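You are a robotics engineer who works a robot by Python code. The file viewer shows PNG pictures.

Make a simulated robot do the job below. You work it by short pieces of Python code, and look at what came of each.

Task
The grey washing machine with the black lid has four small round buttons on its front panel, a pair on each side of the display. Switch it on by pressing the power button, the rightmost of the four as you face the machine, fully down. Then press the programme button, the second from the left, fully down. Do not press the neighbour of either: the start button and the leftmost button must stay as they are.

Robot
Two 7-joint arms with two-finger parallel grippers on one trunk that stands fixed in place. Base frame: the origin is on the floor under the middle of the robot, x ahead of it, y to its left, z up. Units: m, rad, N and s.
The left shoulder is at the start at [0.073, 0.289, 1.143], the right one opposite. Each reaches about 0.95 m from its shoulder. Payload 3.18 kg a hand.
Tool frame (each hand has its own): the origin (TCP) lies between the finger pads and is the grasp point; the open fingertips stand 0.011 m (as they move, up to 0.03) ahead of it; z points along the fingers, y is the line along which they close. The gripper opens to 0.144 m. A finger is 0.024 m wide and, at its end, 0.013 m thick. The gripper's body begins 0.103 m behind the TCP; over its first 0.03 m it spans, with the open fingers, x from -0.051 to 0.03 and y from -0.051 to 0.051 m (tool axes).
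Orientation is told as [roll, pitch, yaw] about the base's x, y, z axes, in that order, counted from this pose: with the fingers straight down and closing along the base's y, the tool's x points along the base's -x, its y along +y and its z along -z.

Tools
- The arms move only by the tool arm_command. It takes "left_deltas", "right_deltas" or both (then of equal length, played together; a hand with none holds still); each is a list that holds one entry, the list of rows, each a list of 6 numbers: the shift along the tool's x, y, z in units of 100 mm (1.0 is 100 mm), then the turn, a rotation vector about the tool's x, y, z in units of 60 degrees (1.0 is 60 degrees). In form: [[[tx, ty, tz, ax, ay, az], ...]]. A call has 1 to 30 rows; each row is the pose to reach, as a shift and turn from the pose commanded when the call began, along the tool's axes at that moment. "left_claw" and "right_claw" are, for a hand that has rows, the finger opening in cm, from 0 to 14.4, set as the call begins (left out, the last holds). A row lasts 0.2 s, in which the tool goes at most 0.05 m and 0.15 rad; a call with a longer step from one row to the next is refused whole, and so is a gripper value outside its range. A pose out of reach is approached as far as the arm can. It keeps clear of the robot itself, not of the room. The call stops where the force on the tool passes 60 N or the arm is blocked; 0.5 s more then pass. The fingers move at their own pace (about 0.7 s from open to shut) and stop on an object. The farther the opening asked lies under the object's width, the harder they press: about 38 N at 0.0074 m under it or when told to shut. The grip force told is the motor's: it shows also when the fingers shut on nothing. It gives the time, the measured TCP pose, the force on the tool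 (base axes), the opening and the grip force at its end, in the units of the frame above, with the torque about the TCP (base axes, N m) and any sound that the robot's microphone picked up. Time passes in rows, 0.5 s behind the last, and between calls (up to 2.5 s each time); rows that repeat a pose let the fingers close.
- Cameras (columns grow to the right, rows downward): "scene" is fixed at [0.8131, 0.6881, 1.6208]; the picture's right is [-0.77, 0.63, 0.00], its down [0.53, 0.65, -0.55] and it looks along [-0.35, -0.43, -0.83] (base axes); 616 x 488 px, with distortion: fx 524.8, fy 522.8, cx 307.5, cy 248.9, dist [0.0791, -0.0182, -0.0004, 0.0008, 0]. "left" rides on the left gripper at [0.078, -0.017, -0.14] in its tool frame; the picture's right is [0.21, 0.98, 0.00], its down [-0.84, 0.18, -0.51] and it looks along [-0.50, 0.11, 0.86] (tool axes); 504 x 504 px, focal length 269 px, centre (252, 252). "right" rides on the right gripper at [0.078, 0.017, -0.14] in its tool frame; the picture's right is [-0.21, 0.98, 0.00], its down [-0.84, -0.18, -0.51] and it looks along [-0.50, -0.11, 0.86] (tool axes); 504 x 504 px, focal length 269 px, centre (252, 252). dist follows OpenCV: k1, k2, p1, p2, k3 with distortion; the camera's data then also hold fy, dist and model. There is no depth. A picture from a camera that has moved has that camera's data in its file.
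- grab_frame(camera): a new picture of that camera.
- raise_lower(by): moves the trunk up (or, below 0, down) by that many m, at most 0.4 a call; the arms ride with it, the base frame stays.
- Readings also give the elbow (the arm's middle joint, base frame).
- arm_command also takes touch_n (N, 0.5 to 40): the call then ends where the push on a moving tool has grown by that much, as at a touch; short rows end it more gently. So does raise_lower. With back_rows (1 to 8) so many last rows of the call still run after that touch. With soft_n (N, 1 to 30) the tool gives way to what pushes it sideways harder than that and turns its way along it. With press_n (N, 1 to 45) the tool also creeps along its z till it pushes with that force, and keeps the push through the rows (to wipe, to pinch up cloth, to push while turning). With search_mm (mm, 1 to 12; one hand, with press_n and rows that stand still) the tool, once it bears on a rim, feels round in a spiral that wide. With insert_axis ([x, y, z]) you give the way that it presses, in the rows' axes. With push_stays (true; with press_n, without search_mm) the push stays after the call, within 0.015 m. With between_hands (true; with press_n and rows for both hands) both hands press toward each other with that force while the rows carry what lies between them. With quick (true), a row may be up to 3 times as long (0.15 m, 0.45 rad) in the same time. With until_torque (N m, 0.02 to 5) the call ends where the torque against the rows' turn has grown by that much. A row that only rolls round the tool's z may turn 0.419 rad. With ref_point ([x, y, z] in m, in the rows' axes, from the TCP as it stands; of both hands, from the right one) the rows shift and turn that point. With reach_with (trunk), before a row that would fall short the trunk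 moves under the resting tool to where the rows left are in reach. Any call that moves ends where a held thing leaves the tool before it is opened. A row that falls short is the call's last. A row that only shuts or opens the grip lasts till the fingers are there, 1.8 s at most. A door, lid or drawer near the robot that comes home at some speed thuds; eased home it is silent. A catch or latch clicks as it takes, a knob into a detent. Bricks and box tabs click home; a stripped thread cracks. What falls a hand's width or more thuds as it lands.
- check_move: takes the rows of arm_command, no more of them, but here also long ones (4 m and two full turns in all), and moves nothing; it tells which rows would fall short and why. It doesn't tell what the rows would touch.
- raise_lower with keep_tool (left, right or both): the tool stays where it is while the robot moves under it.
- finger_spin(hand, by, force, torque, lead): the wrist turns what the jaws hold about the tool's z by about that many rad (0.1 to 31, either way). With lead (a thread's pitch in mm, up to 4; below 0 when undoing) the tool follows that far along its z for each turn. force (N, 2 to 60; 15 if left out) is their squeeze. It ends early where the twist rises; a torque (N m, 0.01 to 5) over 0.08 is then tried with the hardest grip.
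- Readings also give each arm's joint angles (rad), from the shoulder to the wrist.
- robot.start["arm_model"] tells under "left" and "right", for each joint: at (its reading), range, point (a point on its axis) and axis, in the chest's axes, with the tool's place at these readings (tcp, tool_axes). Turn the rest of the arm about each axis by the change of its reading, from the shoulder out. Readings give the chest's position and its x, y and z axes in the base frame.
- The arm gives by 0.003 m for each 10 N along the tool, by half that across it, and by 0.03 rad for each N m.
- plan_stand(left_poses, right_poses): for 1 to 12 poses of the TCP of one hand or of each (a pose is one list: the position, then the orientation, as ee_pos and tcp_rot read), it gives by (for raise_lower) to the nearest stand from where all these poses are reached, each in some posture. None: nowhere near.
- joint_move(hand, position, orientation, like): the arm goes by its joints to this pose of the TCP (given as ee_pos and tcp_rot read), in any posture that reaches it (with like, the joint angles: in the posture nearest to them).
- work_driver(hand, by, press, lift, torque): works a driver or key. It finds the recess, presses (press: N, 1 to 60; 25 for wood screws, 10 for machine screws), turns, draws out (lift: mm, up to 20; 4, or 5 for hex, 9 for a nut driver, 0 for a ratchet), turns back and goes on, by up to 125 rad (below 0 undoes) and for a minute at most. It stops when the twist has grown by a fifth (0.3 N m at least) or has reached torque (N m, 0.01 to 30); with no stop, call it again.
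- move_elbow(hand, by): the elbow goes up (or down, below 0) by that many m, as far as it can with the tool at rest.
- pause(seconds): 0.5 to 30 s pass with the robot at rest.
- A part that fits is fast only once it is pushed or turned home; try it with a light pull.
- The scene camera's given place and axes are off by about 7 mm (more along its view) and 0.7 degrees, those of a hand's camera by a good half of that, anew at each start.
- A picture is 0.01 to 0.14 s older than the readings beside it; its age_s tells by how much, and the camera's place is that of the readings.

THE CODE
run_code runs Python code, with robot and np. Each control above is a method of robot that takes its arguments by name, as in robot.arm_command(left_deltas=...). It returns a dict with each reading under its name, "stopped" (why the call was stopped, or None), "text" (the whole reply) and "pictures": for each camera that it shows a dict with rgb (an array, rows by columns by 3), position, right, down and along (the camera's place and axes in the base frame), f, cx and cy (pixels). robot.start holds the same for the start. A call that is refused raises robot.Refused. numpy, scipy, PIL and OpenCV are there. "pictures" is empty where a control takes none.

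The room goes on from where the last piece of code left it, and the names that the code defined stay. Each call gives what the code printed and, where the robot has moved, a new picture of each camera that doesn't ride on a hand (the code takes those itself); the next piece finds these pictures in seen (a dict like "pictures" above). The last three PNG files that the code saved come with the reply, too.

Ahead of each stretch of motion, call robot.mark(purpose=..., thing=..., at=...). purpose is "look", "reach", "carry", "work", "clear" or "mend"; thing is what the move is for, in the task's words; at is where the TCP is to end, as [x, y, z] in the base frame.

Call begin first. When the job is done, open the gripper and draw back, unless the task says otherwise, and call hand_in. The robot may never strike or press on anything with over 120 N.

Request:
begin()

```text
The code runs in /workdir/runs/start0.
clock: 0.0
left_ee_pos: [0.3852, 0.4737, 1.0541]
left_tcp_rot: [0.001, -0.002, -0.001]
left_ft_force: [-0.1, -0.3, 0.9]
left_wrist_torque: [0.02, 0.01, 0.01]
left_width: 0.1441
left_grip_force: 0.1
left_joint angles: [0.265, 2.253, -0.089, 2.122, 2.667, -1.564, 0.841]
left_elbow: [0.0712, 0.572, 1.3723]
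right_ee_pos: [0.4883, 0.0752, 1.0504]
right_tcp_rot: [0.0, -0.001, -0.002]
right_ft_force: [0.8, 0.4, 0.2]
right_wrist_torque: [-0.02, 0.0, 0.01]
right_width: 0.1436
right_grip_force: 0.1
right_joint angles: [2.1, -0.017, -1.641, 1.405, -1.759, 1.908, -2.349]
right_elbow: [0.4032, -0.2525, 1.287]
trunk travel left (down, up): [-0.225, 0.144]
chest position: [0.053, 0.0009, 1.1442]
chest axes: [[0.9938, 0.0, -0.1115], [0.0, 1.0, 0.0], [0.1115, 0.0, 0.9938]]
at 0 s; pictures: scene
```

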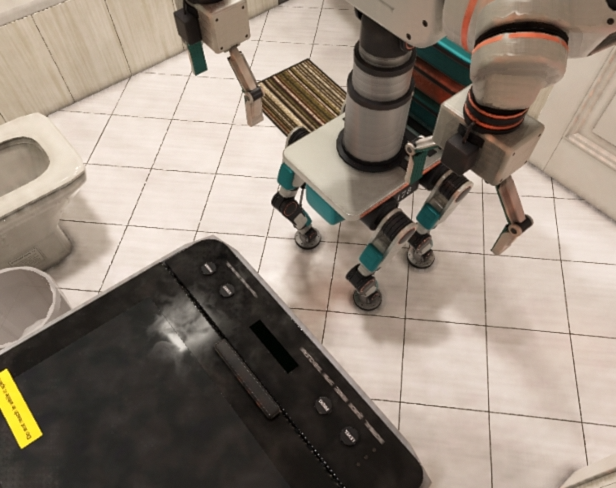

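```python
from PIL import Image
import cv2
print(robot.start.keys())
print({k:v for k,v in robot.start.items() if k not in ('pictures',)})
pics={}
for c in ['scene','left','right']:
    r=robot.grab_frame(camera=c)
    p=r['pictures'][c]; pics[c]=p
    print(c,{k:v for k,v in p.items() if k!='rgb'})
im=Image.fromarray(pics['scene']['rgb']).crop((150,220,450,488)).resize((1200,1072),Image.LANCZOS); im.save('s.png')
Image.fromarray(pics['left']['rgb']).resize((1008,1008),Image.LANCZOS).save('l.png')
Image.fromarray(pics['right']['rgb']).resize((1008,1008),Image.LANCZOS).save('r.png')
```

```text
dict_keys(['stopped', 'text', 'clock', 'left_ee_pos', 'left_tcp_rot', 'left_ft_force', 'left_wrist_torque', 'left_width', 'left_grip_force', 'left_joint angles', 'left_elbow', 'right_ee_pos', 'right_tcp_rot', 'right_ft_force', 'right_wrist_torque', 'right_width', 'right_grip_force', 'right_joint angles', 'right_elbow', 'trunk travel left (down, up)', 'chest position', 'chest axes', 'pictures', 'arm_model'])
{'stopped': None, 'text': 'clock: 0.0\nleft_ee_pos: [0.3852, 0.4737, 1.0541]\nleft_tcp_rot: [0.001, -0.002, -0.001]\nleft_ft_force: [-0.1, -0.3, 0.9]\nleft_wrist_torque: [0.02, 0.01, 0.01]\nleft_width: 0.1441\nleft_grip_force: 0.1\nleft_joint angles: [0.265, 2.253, -0.089, 2.122, 2.667, -1.564, 0.841]\nleft_elbow: [0.0712, 0.572, 1.3723]\nright_ee_pos: [0.4883, 0.0752, 1.0504]\nright_tcp_rot: [0.0, -0.001, -0.002]\nright_ft_force: [0.8, 0.4, 0.2]\nright_wrist_torque: [-0.02, 0.0, 0.01]\nright_width: 0.1436\nright_grip_force: 0.1\nright_joint angles: [2.1, -0.017, -1.641, 1.405, -1.759, 1.908, -2.349]\nright_elbow: [0.4032, -0.2525, 1.287]\ntrunk travel left (down, up): [-0.225, 0.144]\nchest position: [0.053, 0.0009, 1.1442]\nchest axes: [[0.9938, 0.0, -0.1115], [0.0, 1.0, 0.0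], [0.1115, 0.0, 0.9938]]', 'clock': 0.0, 'left_ee_pos': [0.3852, 0.4737, 1.0541], 'left_tcp_rot': [0.001, -0.002, -0.001], 'left_ft_force': [-0.1, -0.3, 0.9], 'left_wrist_torque': [0.02, 0.01, 0.01], 'left_width': 0.1441, 'left_grip_force': 0.1, 'left_joint angles': [0.265, 2.253, -0.089, 2.122, 2.667, -1.564, 0.841], 'left_elbow': [0.0712, 0.572, 1.3723], 'right_ee_pos': [0.4883, 0.0752, 1.0504], 'right_tcp_rot': [0.0, -0.001, -0.002], 'right_ft_force': [0.8, 0.4, 0.2], 'right_wrist_torque': [-0.02, 0.0, 0.01], 'right_width': 0.1436, 'right_grip_force': 0.1, 'right_joint angles': [2.1, -0.017, -1.641, 1.405, -1.759, 1.908, -2.349], 'right_elbow': [0.4032, -0.2525, 1.287], 'trunk travel left (down, up)': [-0.225, 0.144], 'chest position': [0.053, 0.0009, 1.1442], 'chest axes': [[0.9938, 0.0, -0.1115], [0.0, 1.0, 0.0], [0.1115, 0.0, 0.9938]], 'arm_model': {'left': {'at': [0.26599, 2.25305, -0.08988, 2.12232, 2.66756, -1.56382, 0.84142], 'range': [[-1.15192, 2.96706], [-0.40143, 2.56563], [-2.56563, 2.56563], [0.03491, 2.51327], [-2.86234, 2.86234], [-2.86234, 2.86234], [-3.00197, 3.00197]], 'point': [[0.02, 0.2156, 0.0], [0.02, 0.2886, 0.0], [0.0019, 0.3733, 0.0664], [-0.0097, 0.5729, 0.2275], [0.1009, 0.5559, 0.2305], [0.3114, 0.474, 0.1955], [0.3176, 0.474, 0.1409]], 'axis': [[0.0, -1.0, 0.0], [0.9648, 0.0, 0.2629], [0.1658, -0.7762, -0.6083], [0.1167, 0.628, -0.7694], [-0.9209, 0.3585, 0.1529], [-0.6975, -0.5776, 0.4241], [-0.1126, -0.0004, 0.9936]], 'slides': [False, False, False, False, False, False, False], 'tcp': [0.3396, 0.4741, -0.0539], 'tool_axes': [[-0.9936, -0.0005, -0.1126], [-0.0006, 1.0, 0.0004], [0.1126, 0.0004, -0.9936]]}, 'right': {'at': [2.1005, -0.01728, -1.64026, 1.40499, -1.75982, 1.90747, -2.34886], 'range': [[-1.15192, 2.96706], [-0.40143, 2.56563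], [-2.56563, 2.56563], [0.03491, 2.51327], [-2.86234, 2.86234], [-2.86234, 2.86234], [-3.00197, 3.00197]], 'point': [[0.02, -0.2156, 0.0], [0.02, -0.2886, 0.0], [0.1142, -0.2867, 0.0552], [0.3347, -0.2511, 0.1817], [0.3787, -0.1496, 0.1994], [0.4158, 0.0758, 0.203], [0.4219, 0.0758, 0.1483]], 'axis': [[0.0, -1.0, 0.0], [0.5053, 0.0, -0.863], [0.8628, 0.0173, 0.5052], [-0.5051, 0.0693, 0.8603], [0.1623, 0.9866, 0.0158], [-0.5576, 0.6077, -0.5655], [0.111, 0.0001, -0.9938]], 'slides': [False, False, False, False, False, False, False], 'tcp': [0.4436, 0.0758, -0.0465], 'tool_axes': [[-0.9938, -0.0002, -0.111], [-0.0002, 1.0, 0.0001], [0.111, 0.0001, -0.9938]]}}}
scene {'position': array([0.8131, 0.6881, 1.6208]), 'right': array([-0.7738,  0.6334,  0.    ]), 'down': array([ 0.5285,  0.6456, -0.5512]), 'along': array([-0.3492, -0.4265, -0.8344]), 'f': 524.8, 'cx': 307.5, 'cy': 248.9, 'fy': 522.8, 'dist': array([ 0.0791, -0.0182, -0.0004,  0.0008,  0.    ]), 'model': 'radial', 'age_s': 0.094}
left {'position': array([0.3059, 0.4566, 1.193 ]), 'right': array([-0.2087,  0.978 ,  0.001 ]), 'down': array([0.8413, 0.179 , 0.51  ]), 'along': array([ 0.4986,  0.1073, -0.8602]), 'f': 269.2, 'cx': 252.0, 'cy': 252.0, 'age_s': 0.019}
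right {'position': array([0.4117, 0.0926, 1.1899]), 'right': array([2.079e-01, 9.781e-01, 8.000e-04]), 'down': array([ 0.8429, -0.1796,  0.5072]), 'along': array([ 0.4963, -0.1048, -0.8618]), 'f': 269.2, 'cx': 252.0, 'cy': 252.0, 'age_s': 0.021}
at 0 s; pictures: s.png, l.png, r.png
```

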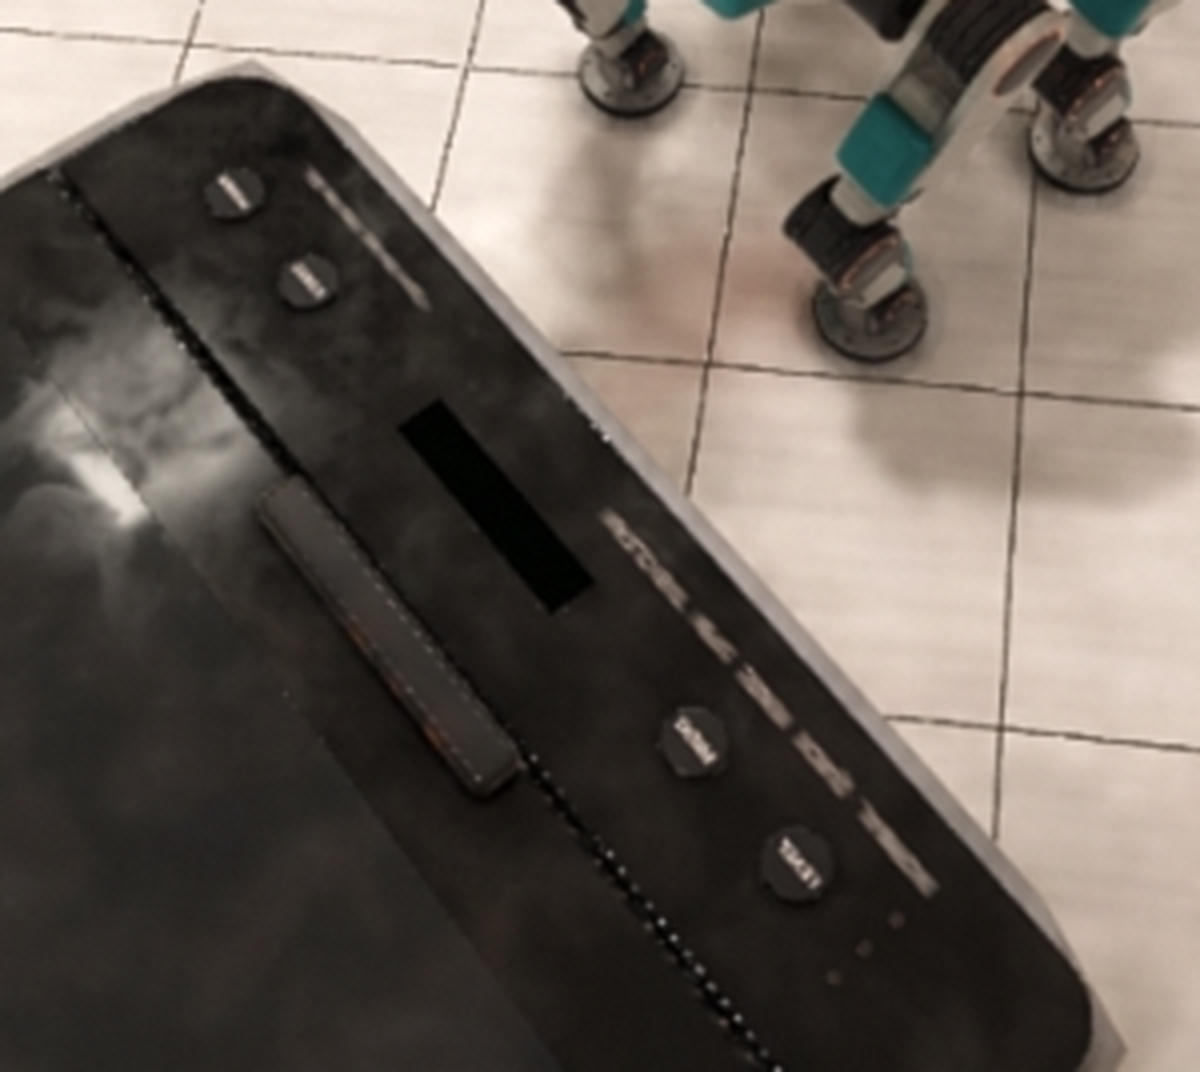

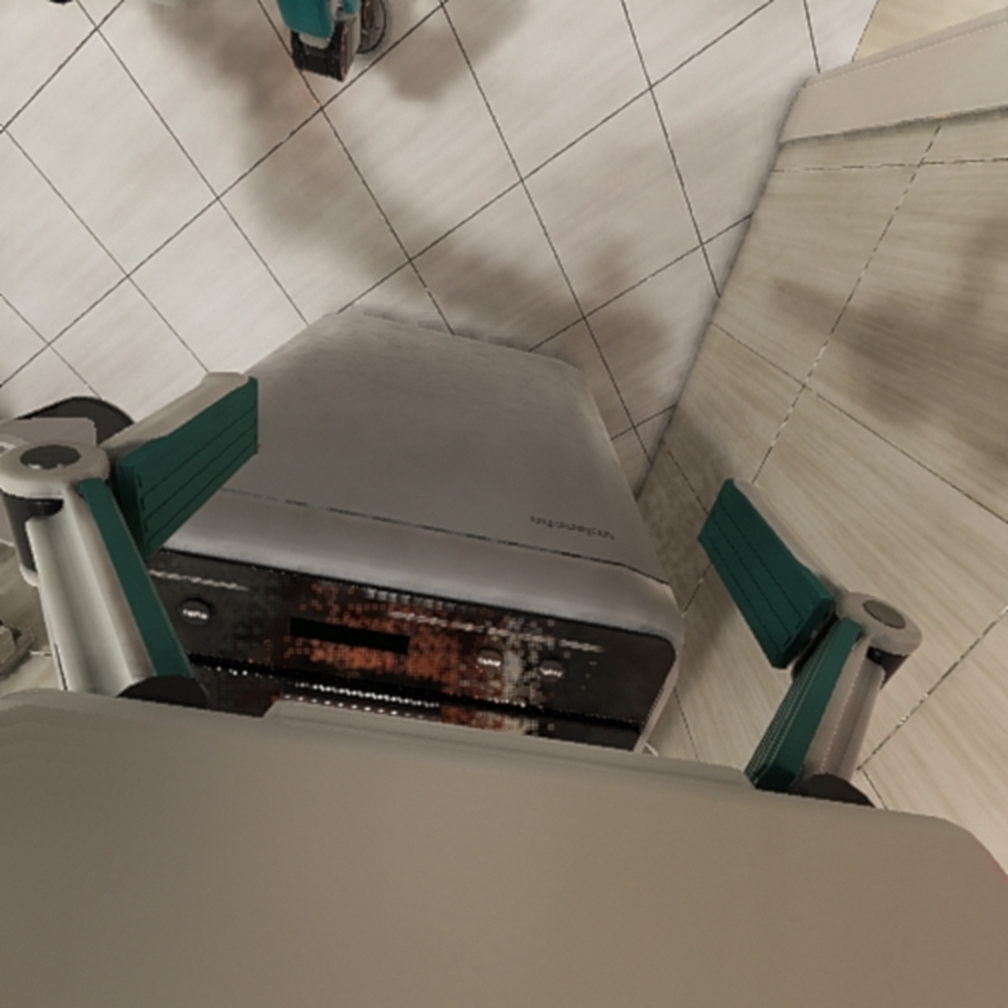

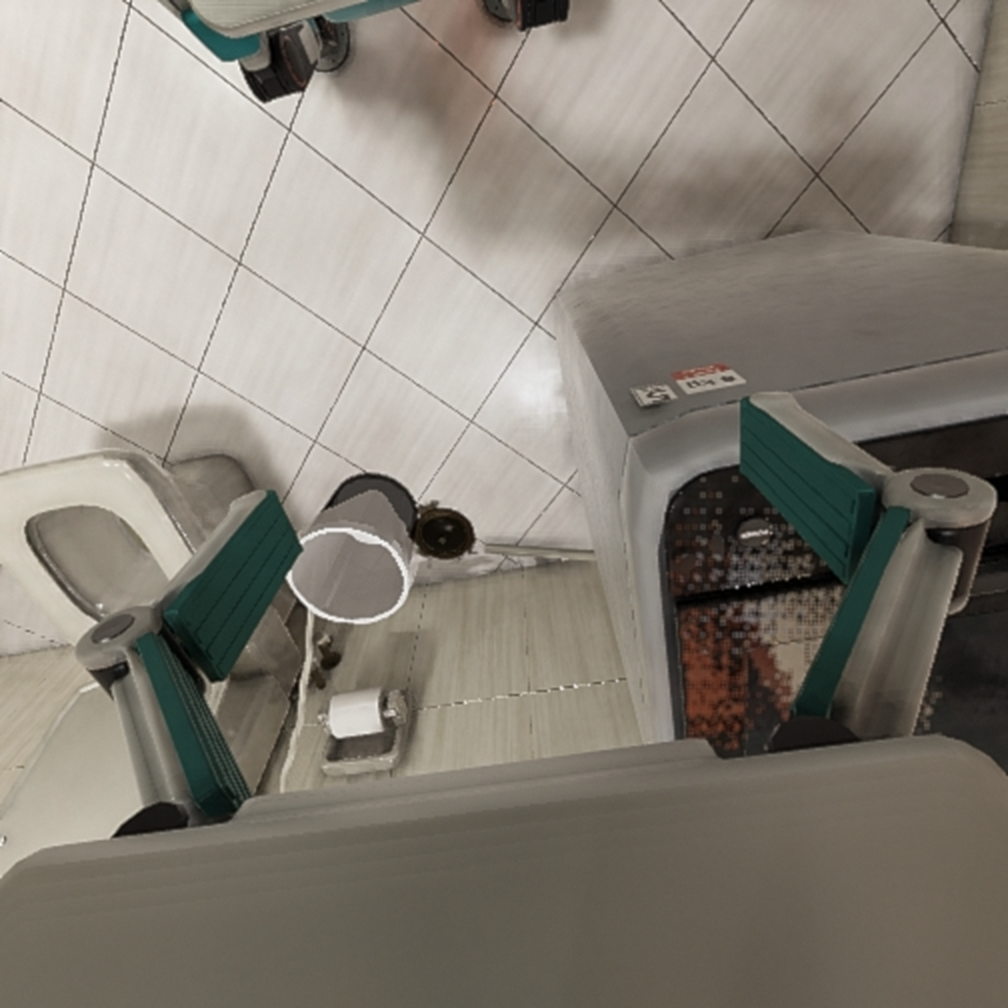

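```python
def ray(p,u,v):
    K=np.array([[p['f'],0,p['cx']],[0,p.get('fy',p['f']),p['cy']],[0,0,1.]])
    d=np.array(p.get('dist',np.zeros(5)),float)
    x,y=cv2.undistortPoints(np.array([[[u,v]]],float),K,d)[0,0]
    w=x*np.array(p['right'])+y*np.array(p['down'])+np.array(p['along'])
    return np.array(p['position']),w/np.linalg.norm(w)
def proj(p,X):
    d=np.array(X,float)-p['position']
    c=np.array([d@p['right'],d@p['down'],d@p['along']])
    K=np.array([[p['f'],0,p['cx']],[0,p.get('fy',p['f']),p['cy']],[0,0,1.]])
    return cv2.projectPoints(c[None],np.zeros(3),np.zeros(3),K,np.array(p.get('dist',np.zeros(5)),float))[0][0,0]
def tri(rs):
    A=np.zeros((3,3));b=np.zeros(3)
    for o,d in rs:
        M=np.eye(3)-np.outer(d,d);A+=M;b+=M@o
    X=np.linalg.solve(A,b)
    return X,[np.linalg.norm(np.cross(X-o,d)) for o,d in rs]
def crop(p,box,s,name,gamma=1):
    a=p['rgb']
    if gamma!=1: a=(255*(a/255.)**gamma).astype(np.uint8)
    im=Image.fromarray(a).crop(box); im.resize((im.width*s,im.height*s),Image.BICUBIC).save(name)
S,L,Rr=pics['scene'],pics['left'],pics['right']
print('power',tri([ray(S,208.2,267.8),ray(Rr,377,265.5)]))
print('start',tri([ray(S,226.4,290),ray(L,97.3,305)]))
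print('prog',tri([ray(S,323,405),ray(L,244,330)]))
print('level',tri([ray(S,349,435.7),ray(L,275.3,335)]))
crop(L,(70,260,350,380),5,'l.png',0.7)
crop(Rr,(320,210,440,320),8,'r.png',0.7)
crop(S,(180,240,380,460),5,'s.png',0.6)
```

```text
power (array([0.65302468, 0.22518948, 0.86856063]), [np.float64(0.0031286445353222725), np.float64(0.003128644535322041)])
start (array([0.64935841, 0.27470595, 0.85899484]), [np.float64(0.0020763077287834827), np.float64(0.0020763077287835174)])
prog (array([0.65079439, 0.52019388, 0.86318713]), [np.float64(0.0036660308772048277), np.float64(0.003666030877204961)])
level (array([0.65066113, 0.57554028, 0.86406097]), [np.float64(0.003603846564921835), np.float64(0.0036038465649219026)])
at 0 s; pictures: l.png, r.png, s.png
```

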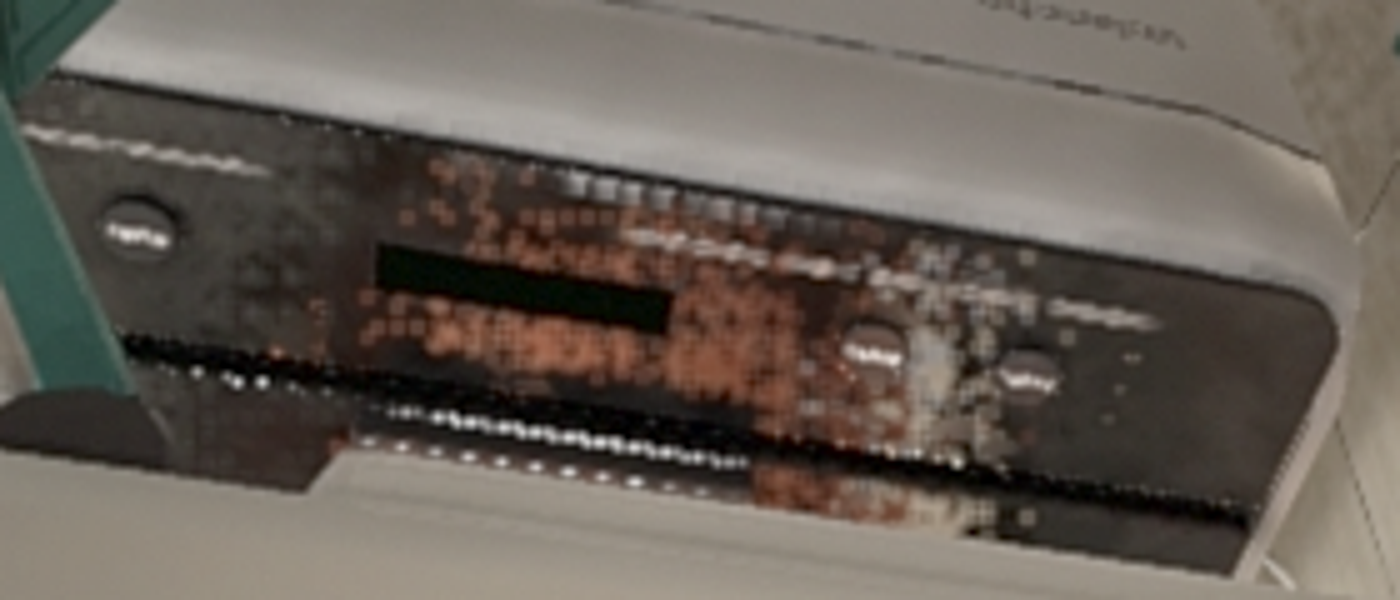

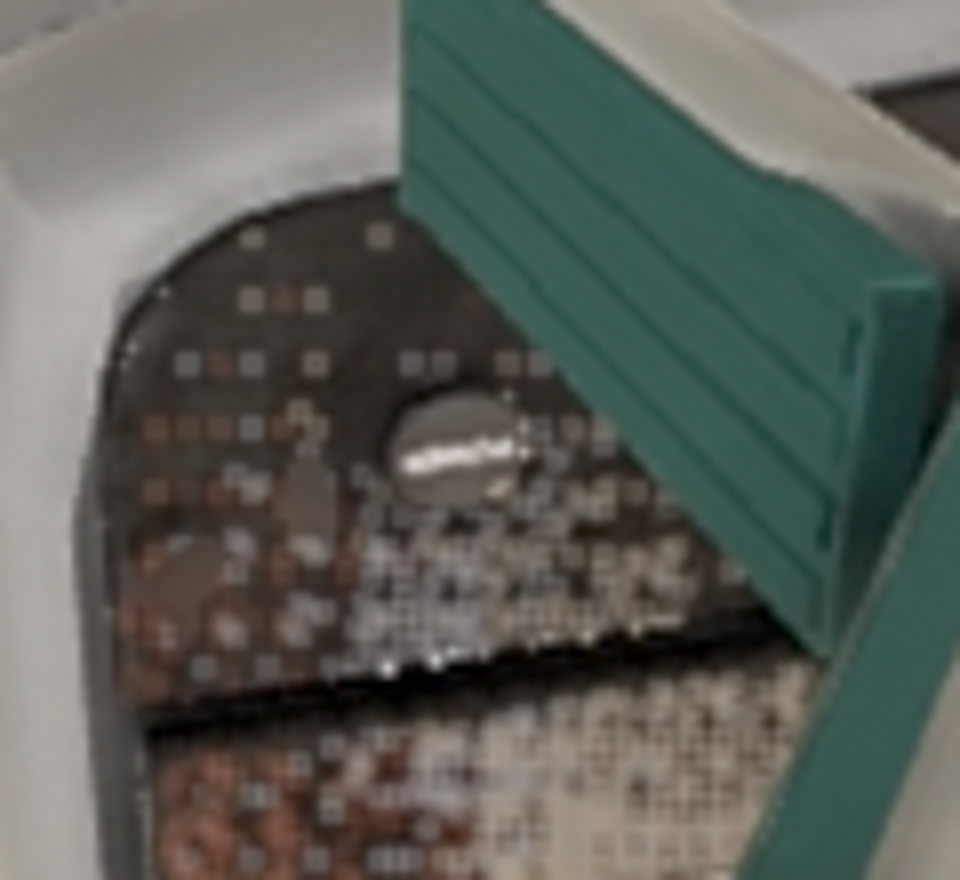

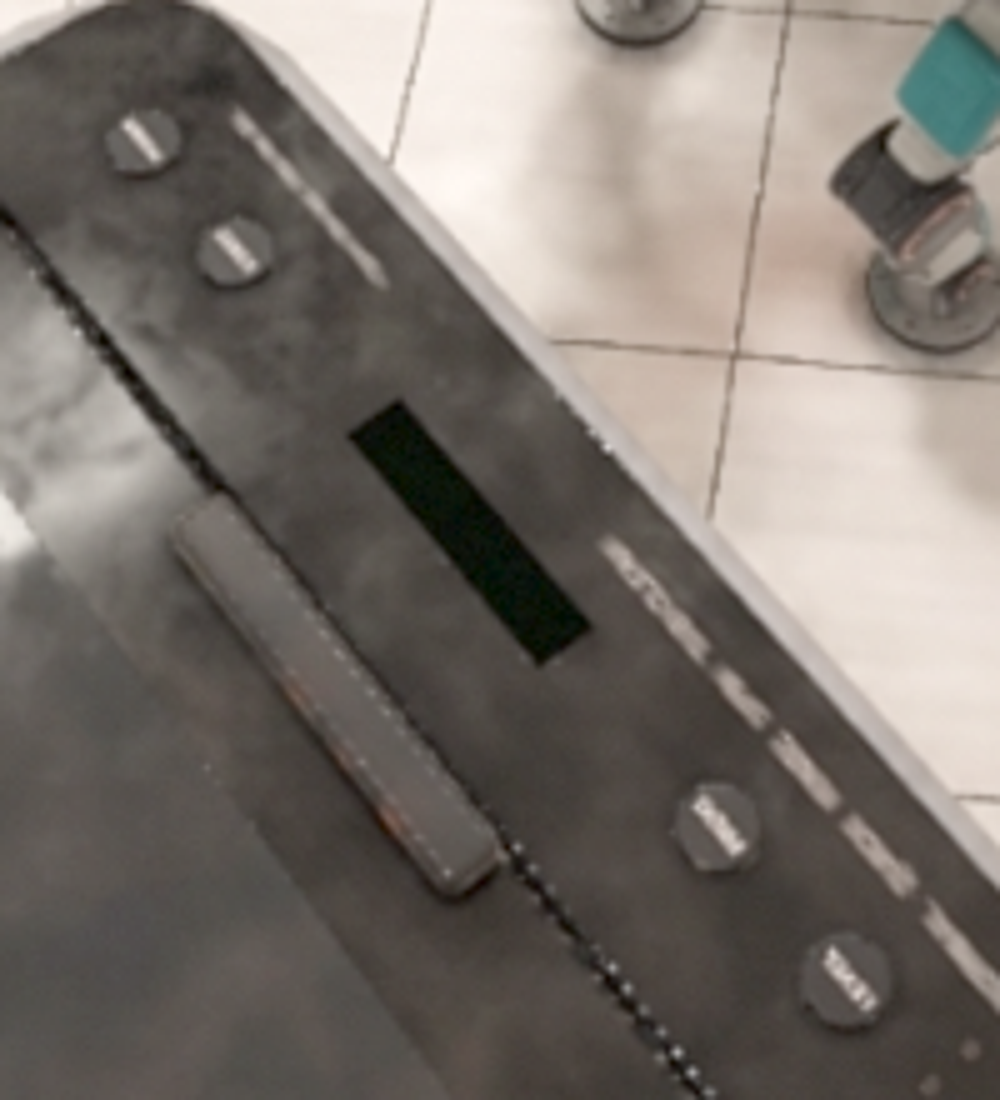

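```python
prs=[((260,319.8),(145.8,308.4)),((249.6,326.8),(144.8,317.6)),((298.6,365.8),(204.6,318.8)),((288,373.4),(203.6,327)),
((374.25,449.5),(296.2,331.4)),((366,456.75),(294.2,337.6)),((358.25,464.25),(291.6,343.6)),
((180+143/5,240+143/5),None),((180+235/5,240+251/5),(70+139/5,260+232/5)),((180+718/5,240+826/5),(70+874/5,260+352/5)),((180+847/5,240+979/5),(70+1028/5,260+378/5))]
for a,b in prs:
    if b: 
        X,e=tri([ray(S,*a),ray(L,*b)]);print(np.round(X,4),np.round(e,4))
print(tri([ray(S,180+143/5,240+143/5),ray(Rr,320+459/8,210+452/8)]))
from scipy.spatial.transform import Rotation as Rot
R0=np.diag([-1.,1,-1])
def Rm(rpy): return Rot.from_euler('xyz',rpy).as_matrix()@R0
for h,p in (('left',L),('right',Rr)):
    Rt=Rm(robot.start[h+'_tcp_rot']); t=np.array(robot.start[h+'_ee_pos'])
    print(h,Rt.T@(p['position']-t),Rt.T@p['right'],Rt.T@p['down'],Rt.T@p['along'])
import inspect
print([m for m in dir(robot) if not m.startswith('_')])
```

```text
[0.6392 0.3531 0.8598] [0.0029 0.0029]
[0.6593 0.3524 0.8607] [0.0034 0.0034]
[0.6405 0.4512 0.8612] [0.004 0.004]
[0.66   0.4511 0.8614] [0.0033 0.0033]
[0.6361 0.6099 0.8624] [0.0043 0.0043]
[0.6511 0.6102 0.8631] [0.0038 0.0038]
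[0.6659 0.6101 0.8637] [0.0042 0.0042]
[0.6494 0.277  0.8617] [0.0022 0.0022]
[0.6505 0.5214 0.8642] [0.0035 0.0035]
[0.6506 0.5761 0.8653] [0.0037 0.0037]
(array([0.65398569, 0.22623167, 0.86867215]), [np.float64(0.004050333771457333), np.float64(0.004050333771457274)])
left [ 0.0790049  -0.01704022 -0.1390754 ] [ 2.09675476e-01  9.77791741e-01 -4.41562154e-04] [-0.8421389   0.18034944 -0.50813664] [-0.49677105  0.1069373   0.86130263]
right [ 0.07649511  0.01724677 -0.13957656] [-2.05944083e-01  9.78513844e-01 -5.94056249e-04] [-0.84376429 -0.17791384 -0.50635649] [-0.49564656 -0.10380719  0.86229608]
['Refused', 'start']
at 0 s; pictures: none, as the robot has not moved
```

```python
cmd={'p':np.array(robot.start['left_ee_pos']),'R':Rm(robot.start['left_tcp_rot'])}
def mkrows(poses):
    rows=[]
    for p,R in poses:
        t=cmd['R'].T@(np.array(p)-cmd['p'])/0.1
        a=Rot.from_matrix(cmd['R'].T@R).as_rotvec()/(np.pi/3)
        rows.append([float(x) for x in np.r_[t,a]])
    return rows
def bez(ctrl,R1,n):
    ctrl=[cmd['p']]+[np.array(c,float) for c in ctrl]
    def B(s):
        c=ctrl
        while len(c)>1: c=[(1-s)*a+s*b for a,b in zip(c[:-1],c[1:])]
        return c[0]
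    ss=np.linspace(0,1,400);P=np.array([B(s) for s in ss]);l=np.r_[0,np.cumsum(np.linalg.norm(np.diff(P,axis=0),axis=1))]
    rv=Rot.from_matrix(cmd['R'].T@R1).as_rotvec()
    out=[]
    for i in range(1,n+1):
        u=i/n;u=0.5-0.5*np.cos(np.pi*u)
        out.append((B(np.interp(u*l[-1],l,ss)),cmd['R']@Rot.from_rotvec(rv*u).as_matrix()))
    return out
hov=np.array([0.651,0.225,0.965])
poses=bez([[0.62,0.255,1.054],hov],R0,15)
rows=mkrows(poses)
print(np.round(np.linalg.norm(np.diff([cmd['p']]+[p for p,_ in poses],axis=0),axis=1),3))
print(robot.check_move(left_deltas=[rows])['text'])
print(robot.check_move(left_deltas=[mkrows([(hov,R0),([0.651,0.225,0.875],R0),([0.651,0.225,0.96],R0),([0.651,0.521,0.96],R0),([0.651,0.521,0.875],R0),([0.55,0.5,1.03],R0)])])['text'])
```

```text
[0.004 0.013 0.02  0.027 0.033 0.037 0.04  0.041 0.04  0.037 0.033 0.027
 0.02  0.013 0.004]
left hand would fall short: row 13, 14, 15 (row 13: joint 1, 2 at its end (1 is at the shoulder); short by 0.016 m and 0.0 rad; another posture of the arm reaches the last pose; with reach_with the robot looks for a place from which the rows are in reach)
left hand would fall short: row 1, 2, 3 (row 1: joint 1, 2 at its end (1 is at the shoulder); short by 0.02 m and 0.0 rad; another posture of the arm reaches the last pose; with reach_with the robot looks for a place from which the rows are in reach)
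at 0 s; pictures: scene
```

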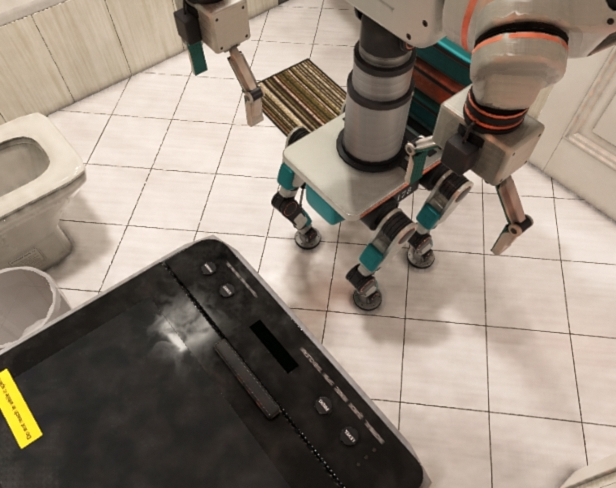

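```python
C={h:{'p':np.array(robot.start[h+'_ee_pos']),'R':Rm(robot.start[h+'_tcp_rot'])} for h in ('left','right')}
def chk(h,poses):
    global cmd
    cmd=C[h]
    return robot.check_move(**{h+'_deltas':[mkrows(poses)]})['text']
for yaw in (0,0.3,0.6):
    R=Rm([0,0,yaw])
    print('right',yaw,chk('right',[([0.651,0.225,0.965],R),([0.651,0.225,0.875],R),([0.651,0.225,0.96],R),([0.52,0.08,1.04],R)]))
for yaw in (0,-0.3):
    R=Rm([0,0,yaw])
    print('left',yaw,chk('left',[([0.651,0.521,0.965],R),([0.651,0.521,0.875],R),([0.651,0.521,0.96],R),([0.5,0.48,1.04],R)]))
for rpy in ([0,0,-0.5],[0,-0.2,0],[0,-0.2,-0.4]):
    R=Rm(rpy)
    print('left power',rpy,chk('left',[([0.651,0.225,0.965],R),([0.651,0.225,0.875],R),([0.651,0.225,0.96],R)]))
```

```text
right 0 right hand would fall short: row 1, 2, 3, 4 (row 1: the arm would meet the robot's body; short by 0.141 m and 0.0 rad; another posture of the arm reaches the last pose; with reach_with the robot looks for a place from which the rows are in reach)
right 0.3 right hand would fall short: row 1, 2, 3, 4 (row 1: the arm would meet the robot's body; short by 0.141 m and 0.175 rad; another posture of the arm reaches the last pose; with reach_with the robot looks for a place from which the rows are in reach)
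right 0.6 right hand would fall short: row 1, 2, 3, 4 (row 1: the arm would meet the robot's body; short by 0.141 m and 0.367 rad; another posture of the arm reaches the last pose; with reach_with the robot looks for a place from which the rows are in reach)
left 0 every row is in reach
left -0.3 every row is in reach
left power [0, 0, -0.5] left hand would fall short: row 1, 2, 3 (row 1: joint 1, 2 at its end (1 is at the shoulder); short by 0.02 m and 0.035 rad; another posture of the arm reaches the last pose; with reach_with the robot looks for a place from which the rows are in reach)
left power [0, -0.2, 0] every row is in reach
left power [0, -0.2, -0.4] every row is in reach
at 0 s; pictures: scene
```

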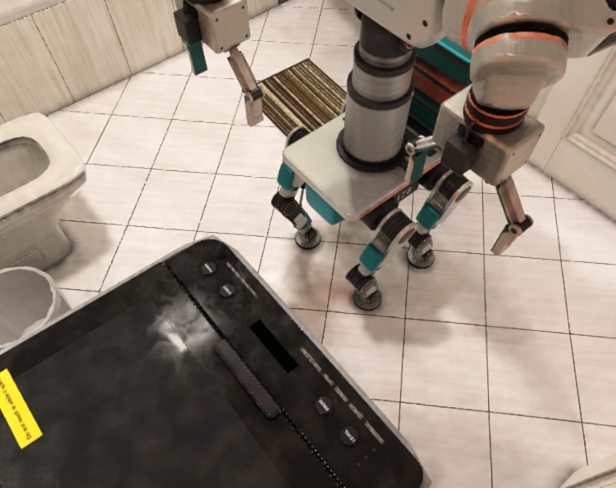

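```python
cmd=C['left']
Rp=Rm([-0.15,-0.24,0])
tip=np.array([0.011,0.010,0.028])
PW=np.array([0.651,0.225,0.865]); PG=np.array([0.6505,0.521,0.864])
hov=PW+[0,0,0.06]-Rp@tip
print(hov)
poses=bez([[0.62,0.25,1.05],hov],Rp,15)
rows=mkrows(poses)
print(np.round(np.linalg.norm(np.diff([cmd['p']]+[p for p,_ in poses],axis=0),axis=1),3))
extra=[(PW+[0,0,-0.02]-Rp@tip,Rp),(PW+[0,0,0.06]-Rp@tip,Rp),(PG+[0,0,0.06]-Rp@tip,Rp),(PG+[0,0,-0.02]-Rp@tip,Rp),(PG+[0,0,0.06]-Rp@tip,Rp),([0.48,0.5,1.04],R0)]
print(robot.check_move(left_deltas=[mkrows(poses+extra)])['text'])
```

```text
[0.65474856 0.21929656 0.95595834]
[0.004 0.013 0.021 0.028 0.034 0.038 0.041 0.041 0.041 0.038 0.034 0.028
 0.021 0.013 0.004]
every row is in reach
at 0 s; pictures: scene
```

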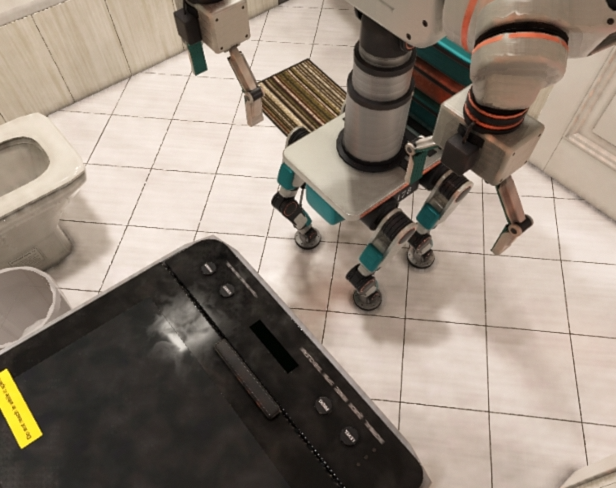

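```python
def go(poses,**kw):
    r=robot.arm_command(left_deltas=[mkrows(poses)],**kw)
    print(r['text'])
    if r['stopped'] is None:
        cmd['p']=np.array(poses[-1][0],float);cmd['R']=poses[-1][1]
    return r
robot.mark(purpose='reach',thing='power button',at=[float(x) for x in hov])
r=go(poses,left_claw=0)
L1=robot.grab_frame(camera='left')['pictures']['left']
S1=robot.grab_frame(camera='scene')['pictures']['scene']
print({k:v for k,v in L1.items() if k!='rgb'})
print(proj(L1,PW),proj(L1,cmd['p']+cmd['R']@tip))
crop(L1,(0,0,504,504),2,'l.png',0.8)
crop(S1,(130,130,330,330),5,'s.png',0.8)
```

```text
clock: 3.6
left_ee_pos: [0.6561, 0.2203, 0.9561]
left_tcp_rot: [-0.148, -0.236, 0.004]
left_ft_force: [-0.5, 0.0, 0.1]
left_wrist_torque: [0.0, 0.0, 0.01]
left_width: 0.0002
left_grip_force: 30.2
left_joint angles: [-0.937, 2.539, 0.942, 1.62, 2.241, -1.171, 1.155]
left_elbow: [0.3544, 0.4734, 1.2879]
right_ee_pos: [0.4881, 0.0753, 1.0505]
right_tcp_rot: [0.0, -0.001, -0.002]
right_ft_force: [-0.3, -1.0, -0.3]
right_wrist_torque: [-0.01, 0.03, 0.04]
right_width: 0.1436
right_grip_force: 0.1
right_joint angles: [2.096, -0.017, -1.642, 1.405, -1.761, 1.904, -2.347]
right_elbow: [0.4061, -0.2519, 1.2884]
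left joints allow a turn about the tool's z of: [4.189, -1.745]
trunk travel left (down, up): [-0.225, 0.144]
chest position: [0.0524, 0.0004, 1.1456]
chest axes: [[0.9941, -0.0001, -0.1084], [0.0, 1.0, -0.0001], [0.1084, 0.0001, 0.9941]]
{'position': array([0.5459, 0.2243, 1.0745]), 'right': array([-0.1737,  0.9666, -0.1884]), 'down': array([0.7074, 0.2556, 0.659 ]), 'along': array([ 0.6852, -0.0188, -0.7281]), 'f': 269.2, 'cx': 252.0, 'cy': 252.0, 'age_s': 0.035}
[278.24467985 175.82899057] [267.75815791 216.28499184]
at 4 s; pictures: scene, l.png, s.png
```

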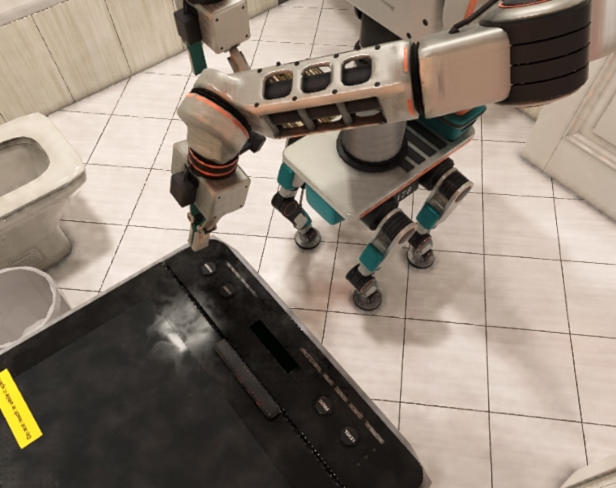

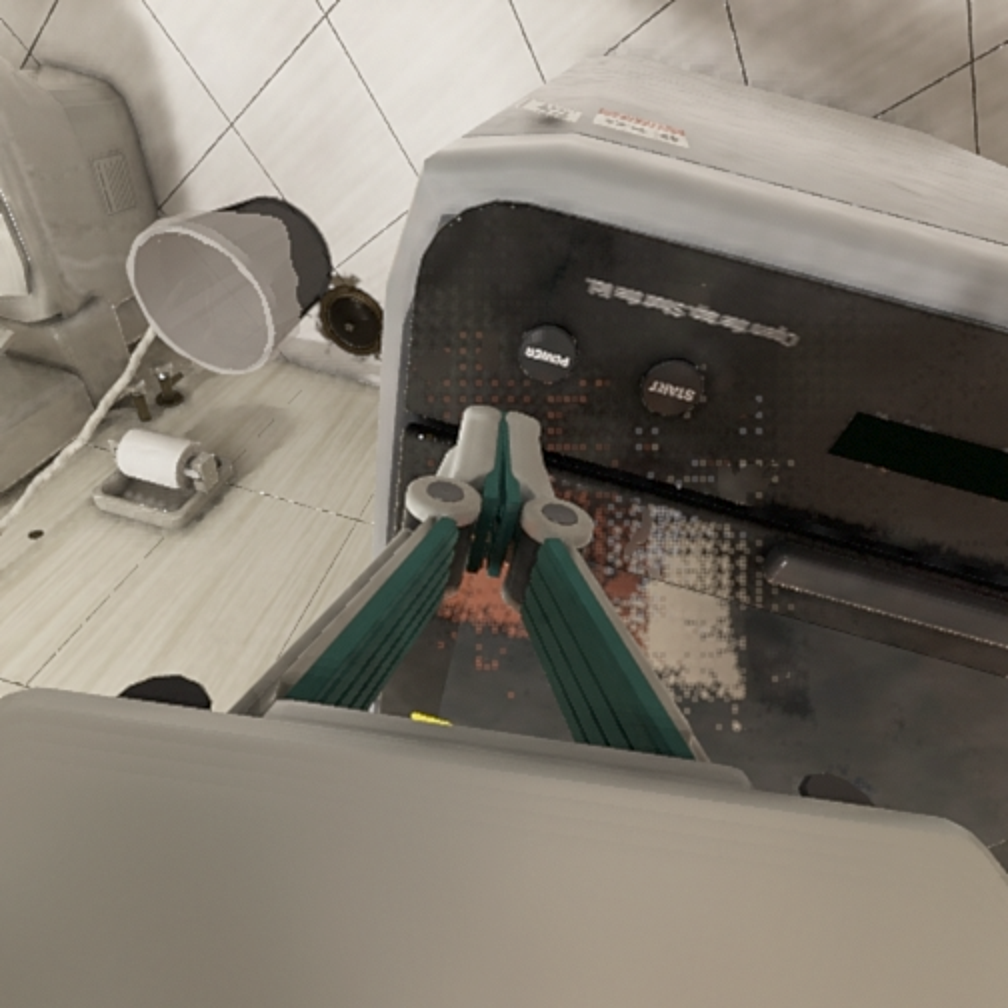

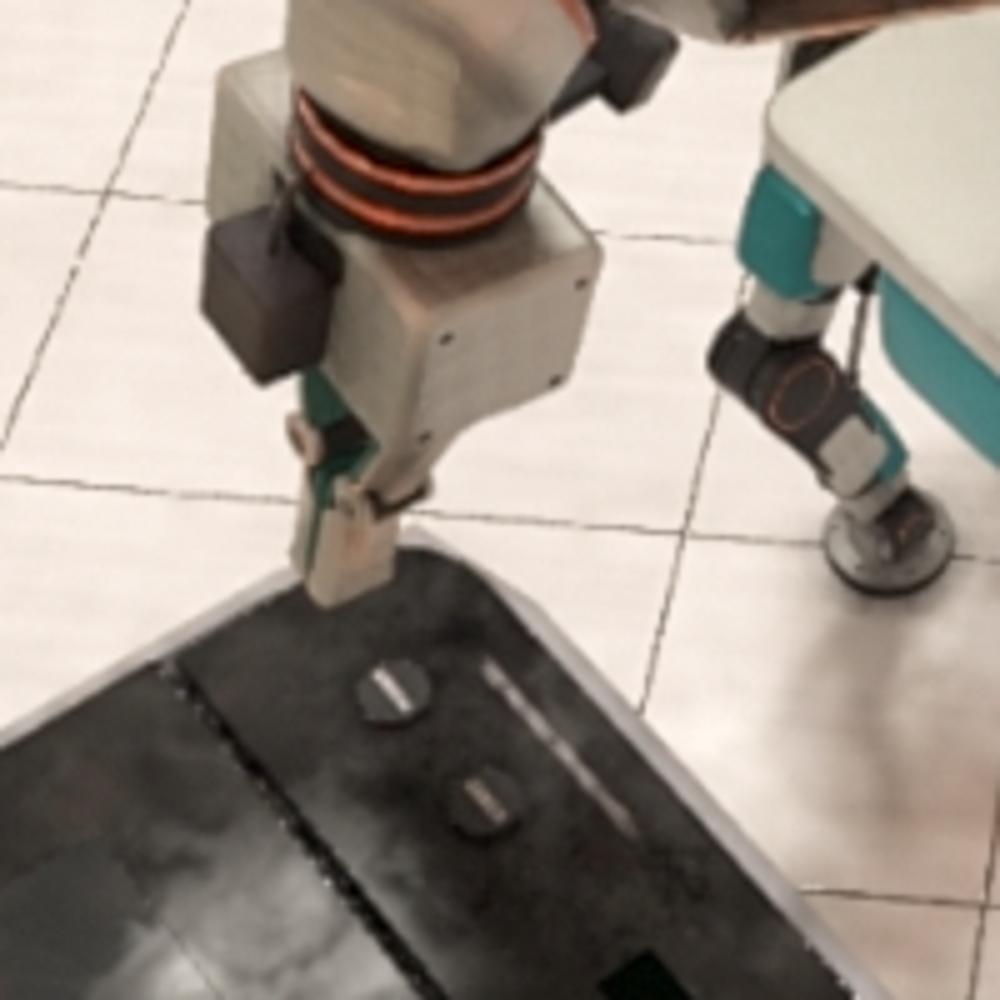

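```python
Rt=Rm(r['left_tcp_rot']);t=np.array(r['left_ee_pos'])
crop(L1,(220,150,370,260),8,'l.png',0.7)
for uv in [(270,209),(268,207),(251,205),(233,203.5)]:
    o,d=ray(L1,*uv);o=Rt.T@(o-t);d=Rt.T@d
    print(uv,o+d*(0.012-o[0])/d[0])
X,e=tri([ray(L1,269.5,208.5),ray(S1,130+393/5,130+580/5)]);print('corner',X,e,Rt.T@(X-t))
print('start',tri([ray(L1,336,195.3),ray(L,97.8,306.6)]),tri([ray(L1,336,195.3),ray(S,227,290.2)]))
print('power',tri([ray(L1,273.6,177.8),ray(S,208.6,268.6)]),tri([ray(L1,273.6,177.8),ray(Rr,377.4,266.7)]))
print('disp',tri([ray(L1,429,205.7),ray(L,145.8,308.4)]),tri([ray(L1,414.5,226.5),ray(L,144.8,317.6)]))
print('disp',tri([ray(L1,429,205.7),ray(S,260,319.8)]),tri([ray(L1,414.5,226.5),ray(S,249.6,326.8)]))
```

```text
(270, 209) [0.012      0.01145847 0.04310394]
(268, 207) [0.012      0.01014751 0.04636329]
(251, 205) [ 0.012      -0.00255433  0.04339498]
(233, 203.5) [ 0.012      -0.01539162  0.03918713]
corner [0.64171373 0.2267653  0.92635442] [np.float64(0.002641980289625455), np.float64(0.0026419802896255)] [0.02091721 0.01022108 0.02432209]
start (array([0.653766  , 0.2751924 , 0.86222961]), [np.float64(0.0027024906435196287), np.float64(0.002702490643519413)]) (array([0.65248116, 0.2783319 , 0.86449013]), [np.float64(0.0033723940954964154), np.float64(0.0033723940954965416)])
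power (array([0.65199792, 0.2238847 , 0.86395786]), [np.float64(0.003044946226231584), np.float64(0.0030449462262315476)]) (array([0.64918989, 0.22093829, 0.87748419]), [np.float64(0.0018417631939109298), np.float64(0.001841763193911123)])
disp (array([0.6439812 , 0.35038013, 0.85923752]), [np.float64(0.002177461521807829), np.float64(0.0021774615218078408)]) (array([0.66402116, 0.34964181, 0.86133275]), [np.float64(0.0027771308853390218), np.float64(0.0027771308853390482)])
disp (array([0.6424574 , 0.35389558, 0.85966678]), [np.float64(0.004033154090605566), np.float64(0.004033154090605779)]) (array([0.66290971, 0.35377921, 0.86179631]), [np.float64(0.004381337980428335), np.float64(0.004381337980428112)])
at 4 s; pictures: l.png
```

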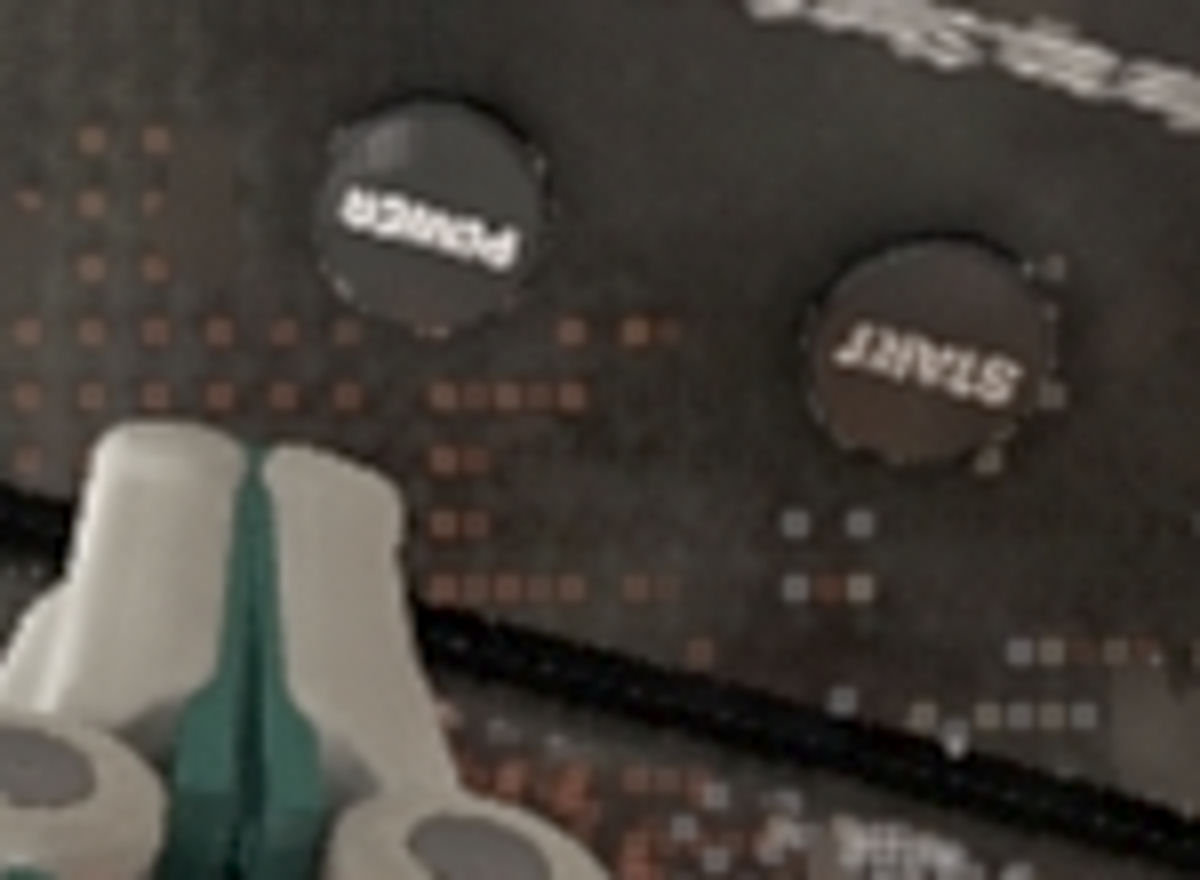

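```python
R00=Rm(robot.start['left_tcp_rot']);t0=np.array(robot.start['left_ee_pos'])
crop(L,(40,170,160,300),8,'a.png',0.8)
crop(L,(330,220,450,350),8,'b.png',0.8)
crop(S1,(175,215,235,285),14,'c.png',0.8)
for uv,y in [((125,188),-0.072),((129,225.5),-0.072),((365,239.5),0.072),((349,267.5),0.072),((72,278),-0.072),((388,333),0.072)]:
    o,d=ray(L,*uv);o=R00.T@(o-t0);d=R00.T@d
    print(uv,np.round(o+d*(y-o[1])/d[1],4),np.round(o+d*(0.011-o[2])/d[2],4))
for X in ([0.012,0.013,0.03],[-0.012,0.013,0.03],[-0.012,-0.013,0.03],[0.012,-0.013,0.03]):
    print(X,(proj(S1,t+Rt@X)-[175,215])*14,proj(L1,t+Rt@X))
```

```text
(125, 188) [ 0.0243 -0.072  -0.0032] [ 0.0186 -0.0777  0.011 ]
(129, 225.5) [ 0.0007 -0.072   0.001 ] [-0.0049 -0.0759  0.011 ]
(365, 239.5) [0.0143 0.072  0.0157] [0.0163 0.0693 0.011 ]
(349, 267.5) [-0.01    0.072   0.0186] [-0.0057  0.0677  0.011 ]
(72, 278) [ 0.0044 -0.072  -0.0547] [-0.0537 -0.1148  0.011 ]
(388, 333) [-0.0085  0.072  -0.0428] [-0.0575  0.1218  0.011 ]
[0.012, 0.013, 0.03] [388.96302177 501.08400643] [273.31866016 216.58909031]
[-0.012, 0.013, 0.03] [203.45889483 584.59145086] [265.08634868 246.67897191]
[-0.012, -0.013, 0.03] [ 79.42688866 414.63928894] [229.66654515 240.04944986]
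[0.012, -0.013, 0.03] [265.26719462 334.62043908] [235.68761924 209.05899269]
at 4 s; pictures: a.png, b.png, c.png
```

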